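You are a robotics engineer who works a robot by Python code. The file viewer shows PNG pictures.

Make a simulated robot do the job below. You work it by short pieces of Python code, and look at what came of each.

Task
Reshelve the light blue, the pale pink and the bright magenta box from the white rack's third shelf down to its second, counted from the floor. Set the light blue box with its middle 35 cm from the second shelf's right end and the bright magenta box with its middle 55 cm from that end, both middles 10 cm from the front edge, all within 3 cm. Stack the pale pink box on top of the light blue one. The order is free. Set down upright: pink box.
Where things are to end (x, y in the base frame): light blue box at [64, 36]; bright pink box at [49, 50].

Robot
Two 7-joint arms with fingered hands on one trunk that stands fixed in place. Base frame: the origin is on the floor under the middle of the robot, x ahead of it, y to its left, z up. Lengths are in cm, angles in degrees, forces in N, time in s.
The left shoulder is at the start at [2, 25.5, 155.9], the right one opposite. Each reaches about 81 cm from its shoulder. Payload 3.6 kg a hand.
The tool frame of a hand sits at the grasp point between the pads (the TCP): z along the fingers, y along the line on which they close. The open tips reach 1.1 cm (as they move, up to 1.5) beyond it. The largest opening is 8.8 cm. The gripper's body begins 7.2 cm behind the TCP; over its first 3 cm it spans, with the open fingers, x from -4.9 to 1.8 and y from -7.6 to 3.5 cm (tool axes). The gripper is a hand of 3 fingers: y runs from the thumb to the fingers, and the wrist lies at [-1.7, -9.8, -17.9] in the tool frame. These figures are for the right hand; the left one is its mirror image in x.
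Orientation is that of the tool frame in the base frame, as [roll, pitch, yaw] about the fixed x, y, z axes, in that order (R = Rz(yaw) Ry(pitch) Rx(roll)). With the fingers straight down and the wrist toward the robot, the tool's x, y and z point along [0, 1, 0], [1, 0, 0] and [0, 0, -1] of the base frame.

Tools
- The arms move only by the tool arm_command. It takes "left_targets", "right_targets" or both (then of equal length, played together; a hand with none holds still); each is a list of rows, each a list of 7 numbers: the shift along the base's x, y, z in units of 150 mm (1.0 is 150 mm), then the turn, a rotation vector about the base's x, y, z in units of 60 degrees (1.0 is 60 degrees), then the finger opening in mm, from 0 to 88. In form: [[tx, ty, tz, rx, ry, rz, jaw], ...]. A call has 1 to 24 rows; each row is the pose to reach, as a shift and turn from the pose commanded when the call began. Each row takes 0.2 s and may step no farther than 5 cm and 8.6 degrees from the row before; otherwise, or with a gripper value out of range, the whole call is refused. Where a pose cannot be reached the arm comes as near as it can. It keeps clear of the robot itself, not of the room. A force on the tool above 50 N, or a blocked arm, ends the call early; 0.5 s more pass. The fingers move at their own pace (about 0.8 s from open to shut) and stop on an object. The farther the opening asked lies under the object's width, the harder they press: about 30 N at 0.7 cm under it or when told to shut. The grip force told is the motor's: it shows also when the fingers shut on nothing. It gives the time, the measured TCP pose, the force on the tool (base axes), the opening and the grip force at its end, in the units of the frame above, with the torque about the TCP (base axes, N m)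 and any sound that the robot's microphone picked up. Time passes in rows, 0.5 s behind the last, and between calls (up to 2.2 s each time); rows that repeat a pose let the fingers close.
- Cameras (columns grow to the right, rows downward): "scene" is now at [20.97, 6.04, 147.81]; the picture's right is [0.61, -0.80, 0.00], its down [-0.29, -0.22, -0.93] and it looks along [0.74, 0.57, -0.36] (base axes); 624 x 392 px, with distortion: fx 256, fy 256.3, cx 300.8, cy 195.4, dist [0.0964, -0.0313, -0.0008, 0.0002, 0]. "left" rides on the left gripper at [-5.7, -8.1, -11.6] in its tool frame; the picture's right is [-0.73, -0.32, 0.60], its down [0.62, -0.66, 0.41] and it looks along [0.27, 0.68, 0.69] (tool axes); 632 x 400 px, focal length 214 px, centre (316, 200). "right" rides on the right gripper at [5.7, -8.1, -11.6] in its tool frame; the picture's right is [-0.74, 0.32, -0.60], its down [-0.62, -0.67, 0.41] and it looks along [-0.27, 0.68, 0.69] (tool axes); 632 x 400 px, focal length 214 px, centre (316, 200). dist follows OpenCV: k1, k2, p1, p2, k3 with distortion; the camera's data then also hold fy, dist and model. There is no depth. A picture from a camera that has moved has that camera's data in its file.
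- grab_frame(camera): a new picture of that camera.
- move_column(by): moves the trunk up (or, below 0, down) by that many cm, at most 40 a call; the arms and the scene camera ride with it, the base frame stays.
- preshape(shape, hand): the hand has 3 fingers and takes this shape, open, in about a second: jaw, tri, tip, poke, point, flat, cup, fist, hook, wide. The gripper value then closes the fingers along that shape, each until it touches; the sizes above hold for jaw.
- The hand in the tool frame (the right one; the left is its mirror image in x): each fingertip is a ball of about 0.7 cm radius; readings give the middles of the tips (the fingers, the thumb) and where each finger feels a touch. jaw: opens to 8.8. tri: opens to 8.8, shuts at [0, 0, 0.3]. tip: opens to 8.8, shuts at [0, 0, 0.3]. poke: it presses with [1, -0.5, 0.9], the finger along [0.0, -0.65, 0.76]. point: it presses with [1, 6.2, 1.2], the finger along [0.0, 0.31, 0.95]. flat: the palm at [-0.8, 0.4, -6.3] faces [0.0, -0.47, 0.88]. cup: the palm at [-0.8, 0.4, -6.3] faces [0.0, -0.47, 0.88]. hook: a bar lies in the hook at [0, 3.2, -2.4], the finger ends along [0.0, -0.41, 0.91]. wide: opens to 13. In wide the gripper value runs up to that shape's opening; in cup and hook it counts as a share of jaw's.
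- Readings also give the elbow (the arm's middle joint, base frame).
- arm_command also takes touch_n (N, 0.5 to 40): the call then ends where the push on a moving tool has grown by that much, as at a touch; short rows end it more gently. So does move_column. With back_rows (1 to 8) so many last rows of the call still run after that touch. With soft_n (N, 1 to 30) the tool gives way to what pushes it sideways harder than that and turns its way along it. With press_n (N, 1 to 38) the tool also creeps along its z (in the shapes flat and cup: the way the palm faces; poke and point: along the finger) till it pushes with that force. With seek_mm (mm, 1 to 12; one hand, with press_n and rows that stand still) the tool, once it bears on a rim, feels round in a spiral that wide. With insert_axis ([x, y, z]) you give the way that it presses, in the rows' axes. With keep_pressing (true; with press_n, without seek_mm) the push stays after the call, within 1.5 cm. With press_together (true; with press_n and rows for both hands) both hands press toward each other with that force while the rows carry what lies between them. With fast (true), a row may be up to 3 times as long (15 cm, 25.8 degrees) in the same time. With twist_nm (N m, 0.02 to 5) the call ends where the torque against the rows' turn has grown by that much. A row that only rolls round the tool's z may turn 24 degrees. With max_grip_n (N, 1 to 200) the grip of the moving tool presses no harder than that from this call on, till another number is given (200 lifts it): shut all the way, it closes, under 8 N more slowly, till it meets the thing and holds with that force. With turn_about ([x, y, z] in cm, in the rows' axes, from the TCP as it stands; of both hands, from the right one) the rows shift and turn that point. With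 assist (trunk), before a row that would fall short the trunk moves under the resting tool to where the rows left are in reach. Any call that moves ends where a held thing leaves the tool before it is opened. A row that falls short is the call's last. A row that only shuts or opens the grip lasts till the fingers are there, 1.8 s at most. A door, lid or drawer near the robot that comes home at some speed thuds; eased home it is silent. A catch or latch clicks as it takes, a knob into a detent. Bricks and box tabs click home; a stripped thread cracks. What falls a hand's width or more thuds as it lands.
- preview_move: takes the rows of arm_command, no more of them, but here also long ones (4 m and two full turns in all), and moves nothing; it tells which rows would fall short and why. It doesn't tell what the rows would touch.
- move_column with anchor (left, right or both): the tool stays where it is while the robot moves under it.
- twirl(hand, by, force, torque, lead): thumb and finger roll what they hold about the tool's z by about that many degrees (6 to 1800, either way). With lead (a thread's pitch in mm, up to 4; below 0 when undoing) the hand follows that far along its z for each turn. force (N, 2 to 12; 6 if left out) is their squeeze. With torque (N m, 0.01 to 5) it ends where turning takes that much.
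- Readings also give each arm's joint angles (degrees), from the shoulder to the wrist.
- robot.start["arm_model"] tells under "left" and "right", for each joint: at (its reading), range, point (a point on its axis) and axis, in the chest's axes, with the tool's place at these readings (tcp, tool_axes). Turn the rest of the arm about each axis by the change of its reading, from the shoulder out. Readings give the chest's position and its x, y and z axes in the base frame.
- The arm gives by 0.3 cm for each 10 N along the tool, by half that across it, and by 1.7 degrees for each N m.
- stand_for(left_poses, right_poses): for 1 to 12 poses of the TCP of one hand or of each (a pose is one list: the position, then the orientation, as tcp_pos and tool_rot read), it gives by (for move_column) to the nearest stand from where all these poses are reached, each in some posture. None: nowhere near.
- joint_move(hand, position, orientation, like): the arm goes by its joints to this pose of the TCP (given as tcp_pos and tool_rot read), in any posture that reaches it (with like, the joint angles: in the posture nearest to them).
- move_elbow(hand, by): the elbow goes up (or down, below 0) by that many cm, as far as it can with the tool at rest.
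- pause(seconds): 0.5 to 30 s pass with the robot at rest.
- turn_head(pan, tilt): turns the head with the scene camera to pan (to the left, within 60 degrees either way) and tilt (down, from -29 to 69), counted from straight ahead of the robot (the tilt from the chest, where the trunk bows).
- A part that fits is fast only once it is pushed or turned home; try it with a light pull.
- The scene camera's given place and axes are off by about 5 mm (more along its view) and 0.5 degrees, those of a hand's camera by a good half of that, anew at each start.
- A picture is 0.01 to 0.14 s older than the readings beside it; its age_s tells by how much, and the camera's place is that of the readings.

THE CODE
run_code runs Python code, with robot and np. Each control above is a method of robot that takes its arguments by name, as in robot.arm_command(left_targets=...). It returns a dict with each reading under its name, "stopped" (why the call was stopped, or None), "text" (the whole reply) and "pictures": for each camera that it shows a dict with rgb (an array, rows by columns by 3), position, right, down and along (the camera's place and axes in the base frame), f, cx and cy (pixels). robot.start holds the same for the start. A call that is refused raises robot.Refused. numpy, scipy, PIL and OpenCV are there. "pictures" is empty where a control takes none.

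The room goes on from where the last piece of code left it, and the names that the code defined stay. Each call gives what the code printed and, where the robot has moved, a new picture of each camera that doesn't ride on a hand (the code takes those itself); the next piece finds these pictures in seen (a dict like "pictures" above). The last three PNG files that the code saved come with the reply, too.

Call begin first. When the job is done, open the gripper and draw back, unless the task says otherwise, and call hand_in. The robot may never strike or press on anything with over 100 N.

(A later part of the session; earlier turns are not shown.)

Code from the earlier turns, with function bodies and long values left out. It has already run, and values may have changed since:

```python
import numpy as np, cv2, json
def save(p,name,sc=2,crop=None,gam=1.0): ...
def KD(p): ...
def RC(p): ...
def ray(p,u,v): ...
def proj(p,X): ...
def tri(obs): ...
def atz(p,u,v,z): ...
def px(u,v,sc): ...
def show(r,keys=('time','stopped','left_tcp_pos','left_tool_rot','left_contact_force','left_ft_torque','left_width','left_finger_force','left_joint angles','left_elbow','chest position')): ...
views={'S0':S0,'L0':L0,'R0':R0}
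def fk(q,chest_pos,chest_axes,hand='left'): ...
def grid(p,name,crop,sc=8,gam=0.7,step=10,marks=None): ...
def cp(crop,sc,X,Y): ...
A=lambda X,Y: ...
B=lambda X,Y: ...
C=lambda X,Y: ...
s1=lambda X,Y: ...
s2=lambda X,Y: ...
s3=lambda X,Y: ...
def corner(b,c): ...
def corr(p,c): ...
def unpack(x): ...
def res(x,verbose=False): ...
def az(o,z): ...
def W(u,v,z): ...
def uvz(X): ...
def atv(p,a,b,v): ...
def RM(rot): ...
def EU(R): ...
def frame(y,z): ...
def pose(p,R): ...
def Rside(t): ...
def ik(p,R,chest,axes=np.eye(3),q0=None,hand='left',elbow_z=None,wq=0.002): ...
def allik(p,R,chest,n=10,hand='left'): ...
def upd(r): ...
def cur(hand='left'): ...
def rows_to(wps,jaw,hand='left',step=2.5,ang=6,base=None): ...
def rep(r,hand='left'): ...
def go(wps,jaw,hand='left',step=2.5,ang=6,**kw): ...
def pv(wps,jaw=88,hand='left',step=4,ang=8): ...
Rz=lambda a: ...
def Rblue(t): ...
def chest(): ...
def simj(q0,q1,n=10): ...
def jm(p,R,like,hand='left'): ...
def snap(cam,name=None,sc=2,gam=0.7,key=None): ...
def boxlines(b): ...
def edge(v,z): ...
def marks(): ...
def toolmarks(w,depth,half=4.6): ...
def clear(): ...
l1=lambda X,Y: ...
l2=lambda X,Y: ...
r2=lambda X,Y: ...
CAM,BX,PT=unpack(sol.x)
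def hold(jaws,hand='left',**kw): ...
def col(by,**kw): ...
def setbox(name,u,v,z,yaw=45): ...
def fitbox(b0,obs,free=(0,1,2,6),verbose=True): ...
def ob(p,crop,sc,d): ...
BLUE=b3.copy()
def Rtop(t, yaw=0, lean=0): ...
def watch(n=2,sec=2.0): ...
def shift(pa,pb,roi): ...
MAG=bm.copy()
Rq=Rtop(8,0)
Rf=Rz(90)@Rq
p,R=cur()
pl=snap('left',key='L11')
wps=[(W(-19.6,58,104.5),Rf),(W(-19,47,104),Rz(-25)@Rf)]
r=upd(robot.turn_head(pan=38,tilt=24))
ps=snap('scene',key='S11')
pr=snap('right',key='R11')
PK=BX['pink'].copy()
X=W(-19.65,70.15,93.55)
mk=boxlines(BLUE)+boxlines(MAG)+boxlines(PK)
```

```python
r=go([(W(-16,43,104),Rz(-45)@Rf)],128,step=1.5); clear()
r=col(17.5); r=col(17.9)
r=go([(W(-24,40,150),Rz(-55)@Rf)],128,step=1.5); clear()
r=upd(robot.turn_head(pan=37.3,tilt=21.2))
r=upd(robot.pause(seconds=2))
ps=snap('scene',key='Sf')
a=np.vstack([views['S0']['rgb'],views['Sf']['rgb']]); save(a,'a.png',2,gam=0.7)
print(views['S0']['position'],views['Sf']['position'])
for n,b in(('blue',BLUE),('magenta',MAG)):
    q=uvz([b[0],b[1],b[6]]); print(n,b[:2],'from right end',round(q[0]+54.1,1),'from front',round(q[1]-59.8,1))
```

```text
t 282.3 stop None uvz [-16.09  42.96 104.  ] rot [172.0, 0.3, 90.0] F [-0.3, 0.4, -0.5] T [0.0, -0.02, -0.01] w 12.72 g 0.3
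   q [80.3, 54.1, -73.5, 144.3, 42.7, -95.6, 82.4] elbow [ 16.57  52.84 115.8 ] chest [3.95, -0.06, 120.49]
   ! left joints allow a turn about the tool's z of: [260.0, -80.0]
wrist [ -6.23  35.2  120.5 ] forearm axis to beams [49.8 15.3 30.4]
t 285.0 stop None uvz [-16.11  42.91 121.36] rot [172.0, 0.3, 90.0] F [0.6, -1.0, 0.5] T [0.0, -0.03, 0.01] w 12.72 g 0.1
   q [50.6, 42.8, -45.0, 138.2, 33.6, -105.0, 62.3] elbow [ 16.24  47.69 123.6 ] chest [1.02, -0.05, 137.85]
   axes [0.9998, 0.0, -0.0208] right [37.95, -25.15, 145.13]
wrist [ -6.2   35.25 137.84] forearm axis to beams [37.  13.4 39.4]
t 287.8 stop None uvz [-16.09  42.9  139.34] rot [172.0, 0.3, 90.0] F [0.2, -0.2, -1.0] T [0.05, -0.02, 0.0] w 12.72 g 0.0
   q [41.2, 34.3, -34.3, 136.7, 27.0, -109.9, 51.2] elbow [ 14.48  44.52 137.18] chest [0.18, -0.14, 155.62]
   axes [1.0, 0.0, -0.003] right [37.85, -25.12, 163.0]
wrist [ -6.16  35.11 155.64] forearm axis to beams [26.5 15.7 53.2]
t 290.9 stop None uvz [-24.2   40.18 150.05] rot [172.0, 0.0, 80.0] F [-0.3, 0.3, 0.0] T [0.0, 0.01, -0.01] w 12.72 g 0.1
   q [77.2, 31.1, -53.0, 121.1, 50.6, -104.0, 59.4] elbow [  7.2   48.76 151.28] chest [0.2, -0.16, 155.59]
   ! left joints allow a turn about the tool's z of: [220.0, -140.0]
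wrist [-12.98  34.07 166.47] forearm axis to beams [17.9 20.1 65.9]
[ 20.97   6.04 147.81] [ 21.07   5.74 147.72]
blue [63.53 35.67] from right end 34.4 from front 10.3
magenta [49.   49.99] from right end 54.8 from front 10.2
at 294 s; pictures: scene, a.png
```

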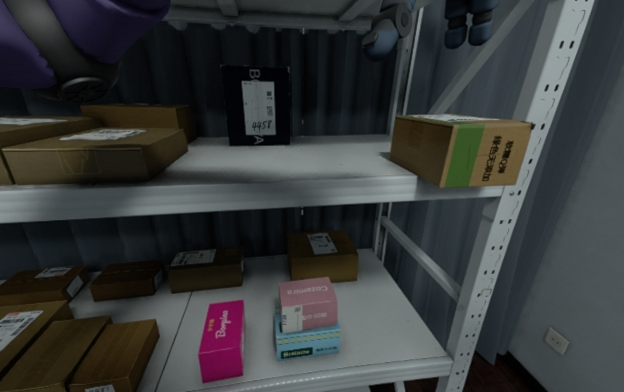

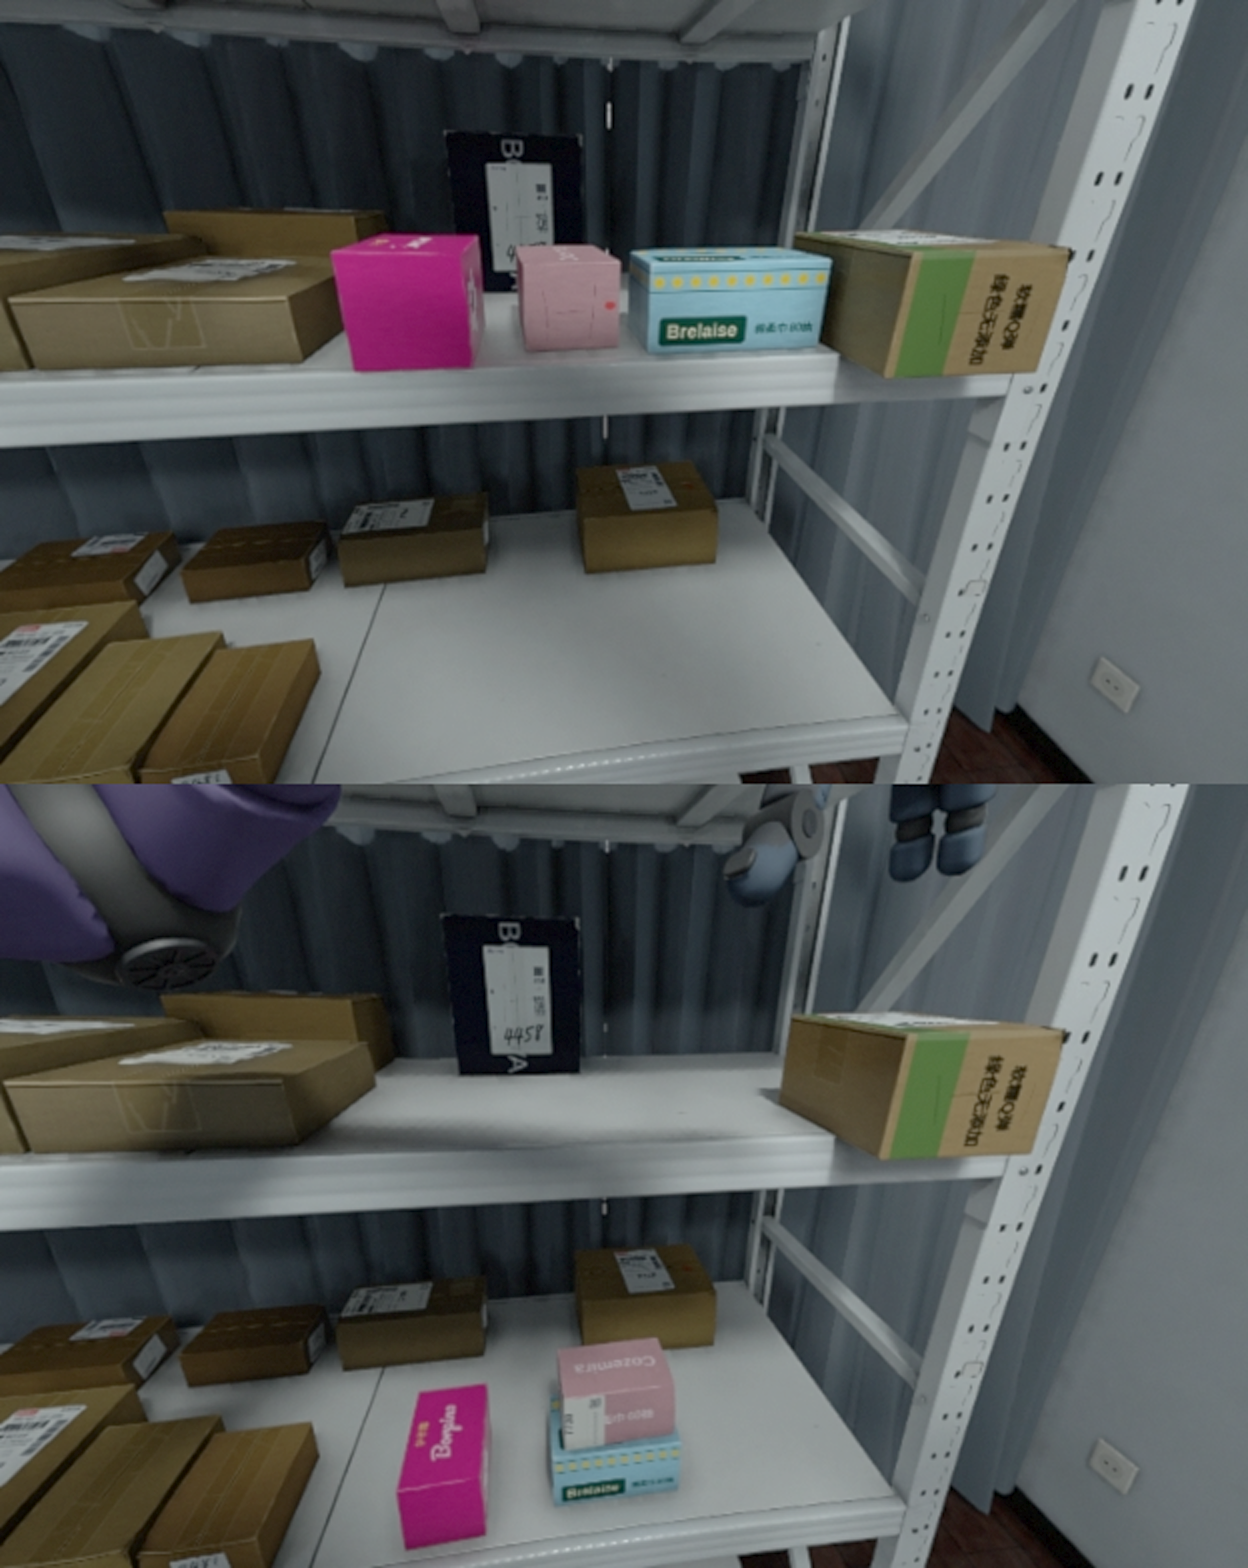

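Request:
hand_in()

```text
Handed in.
```

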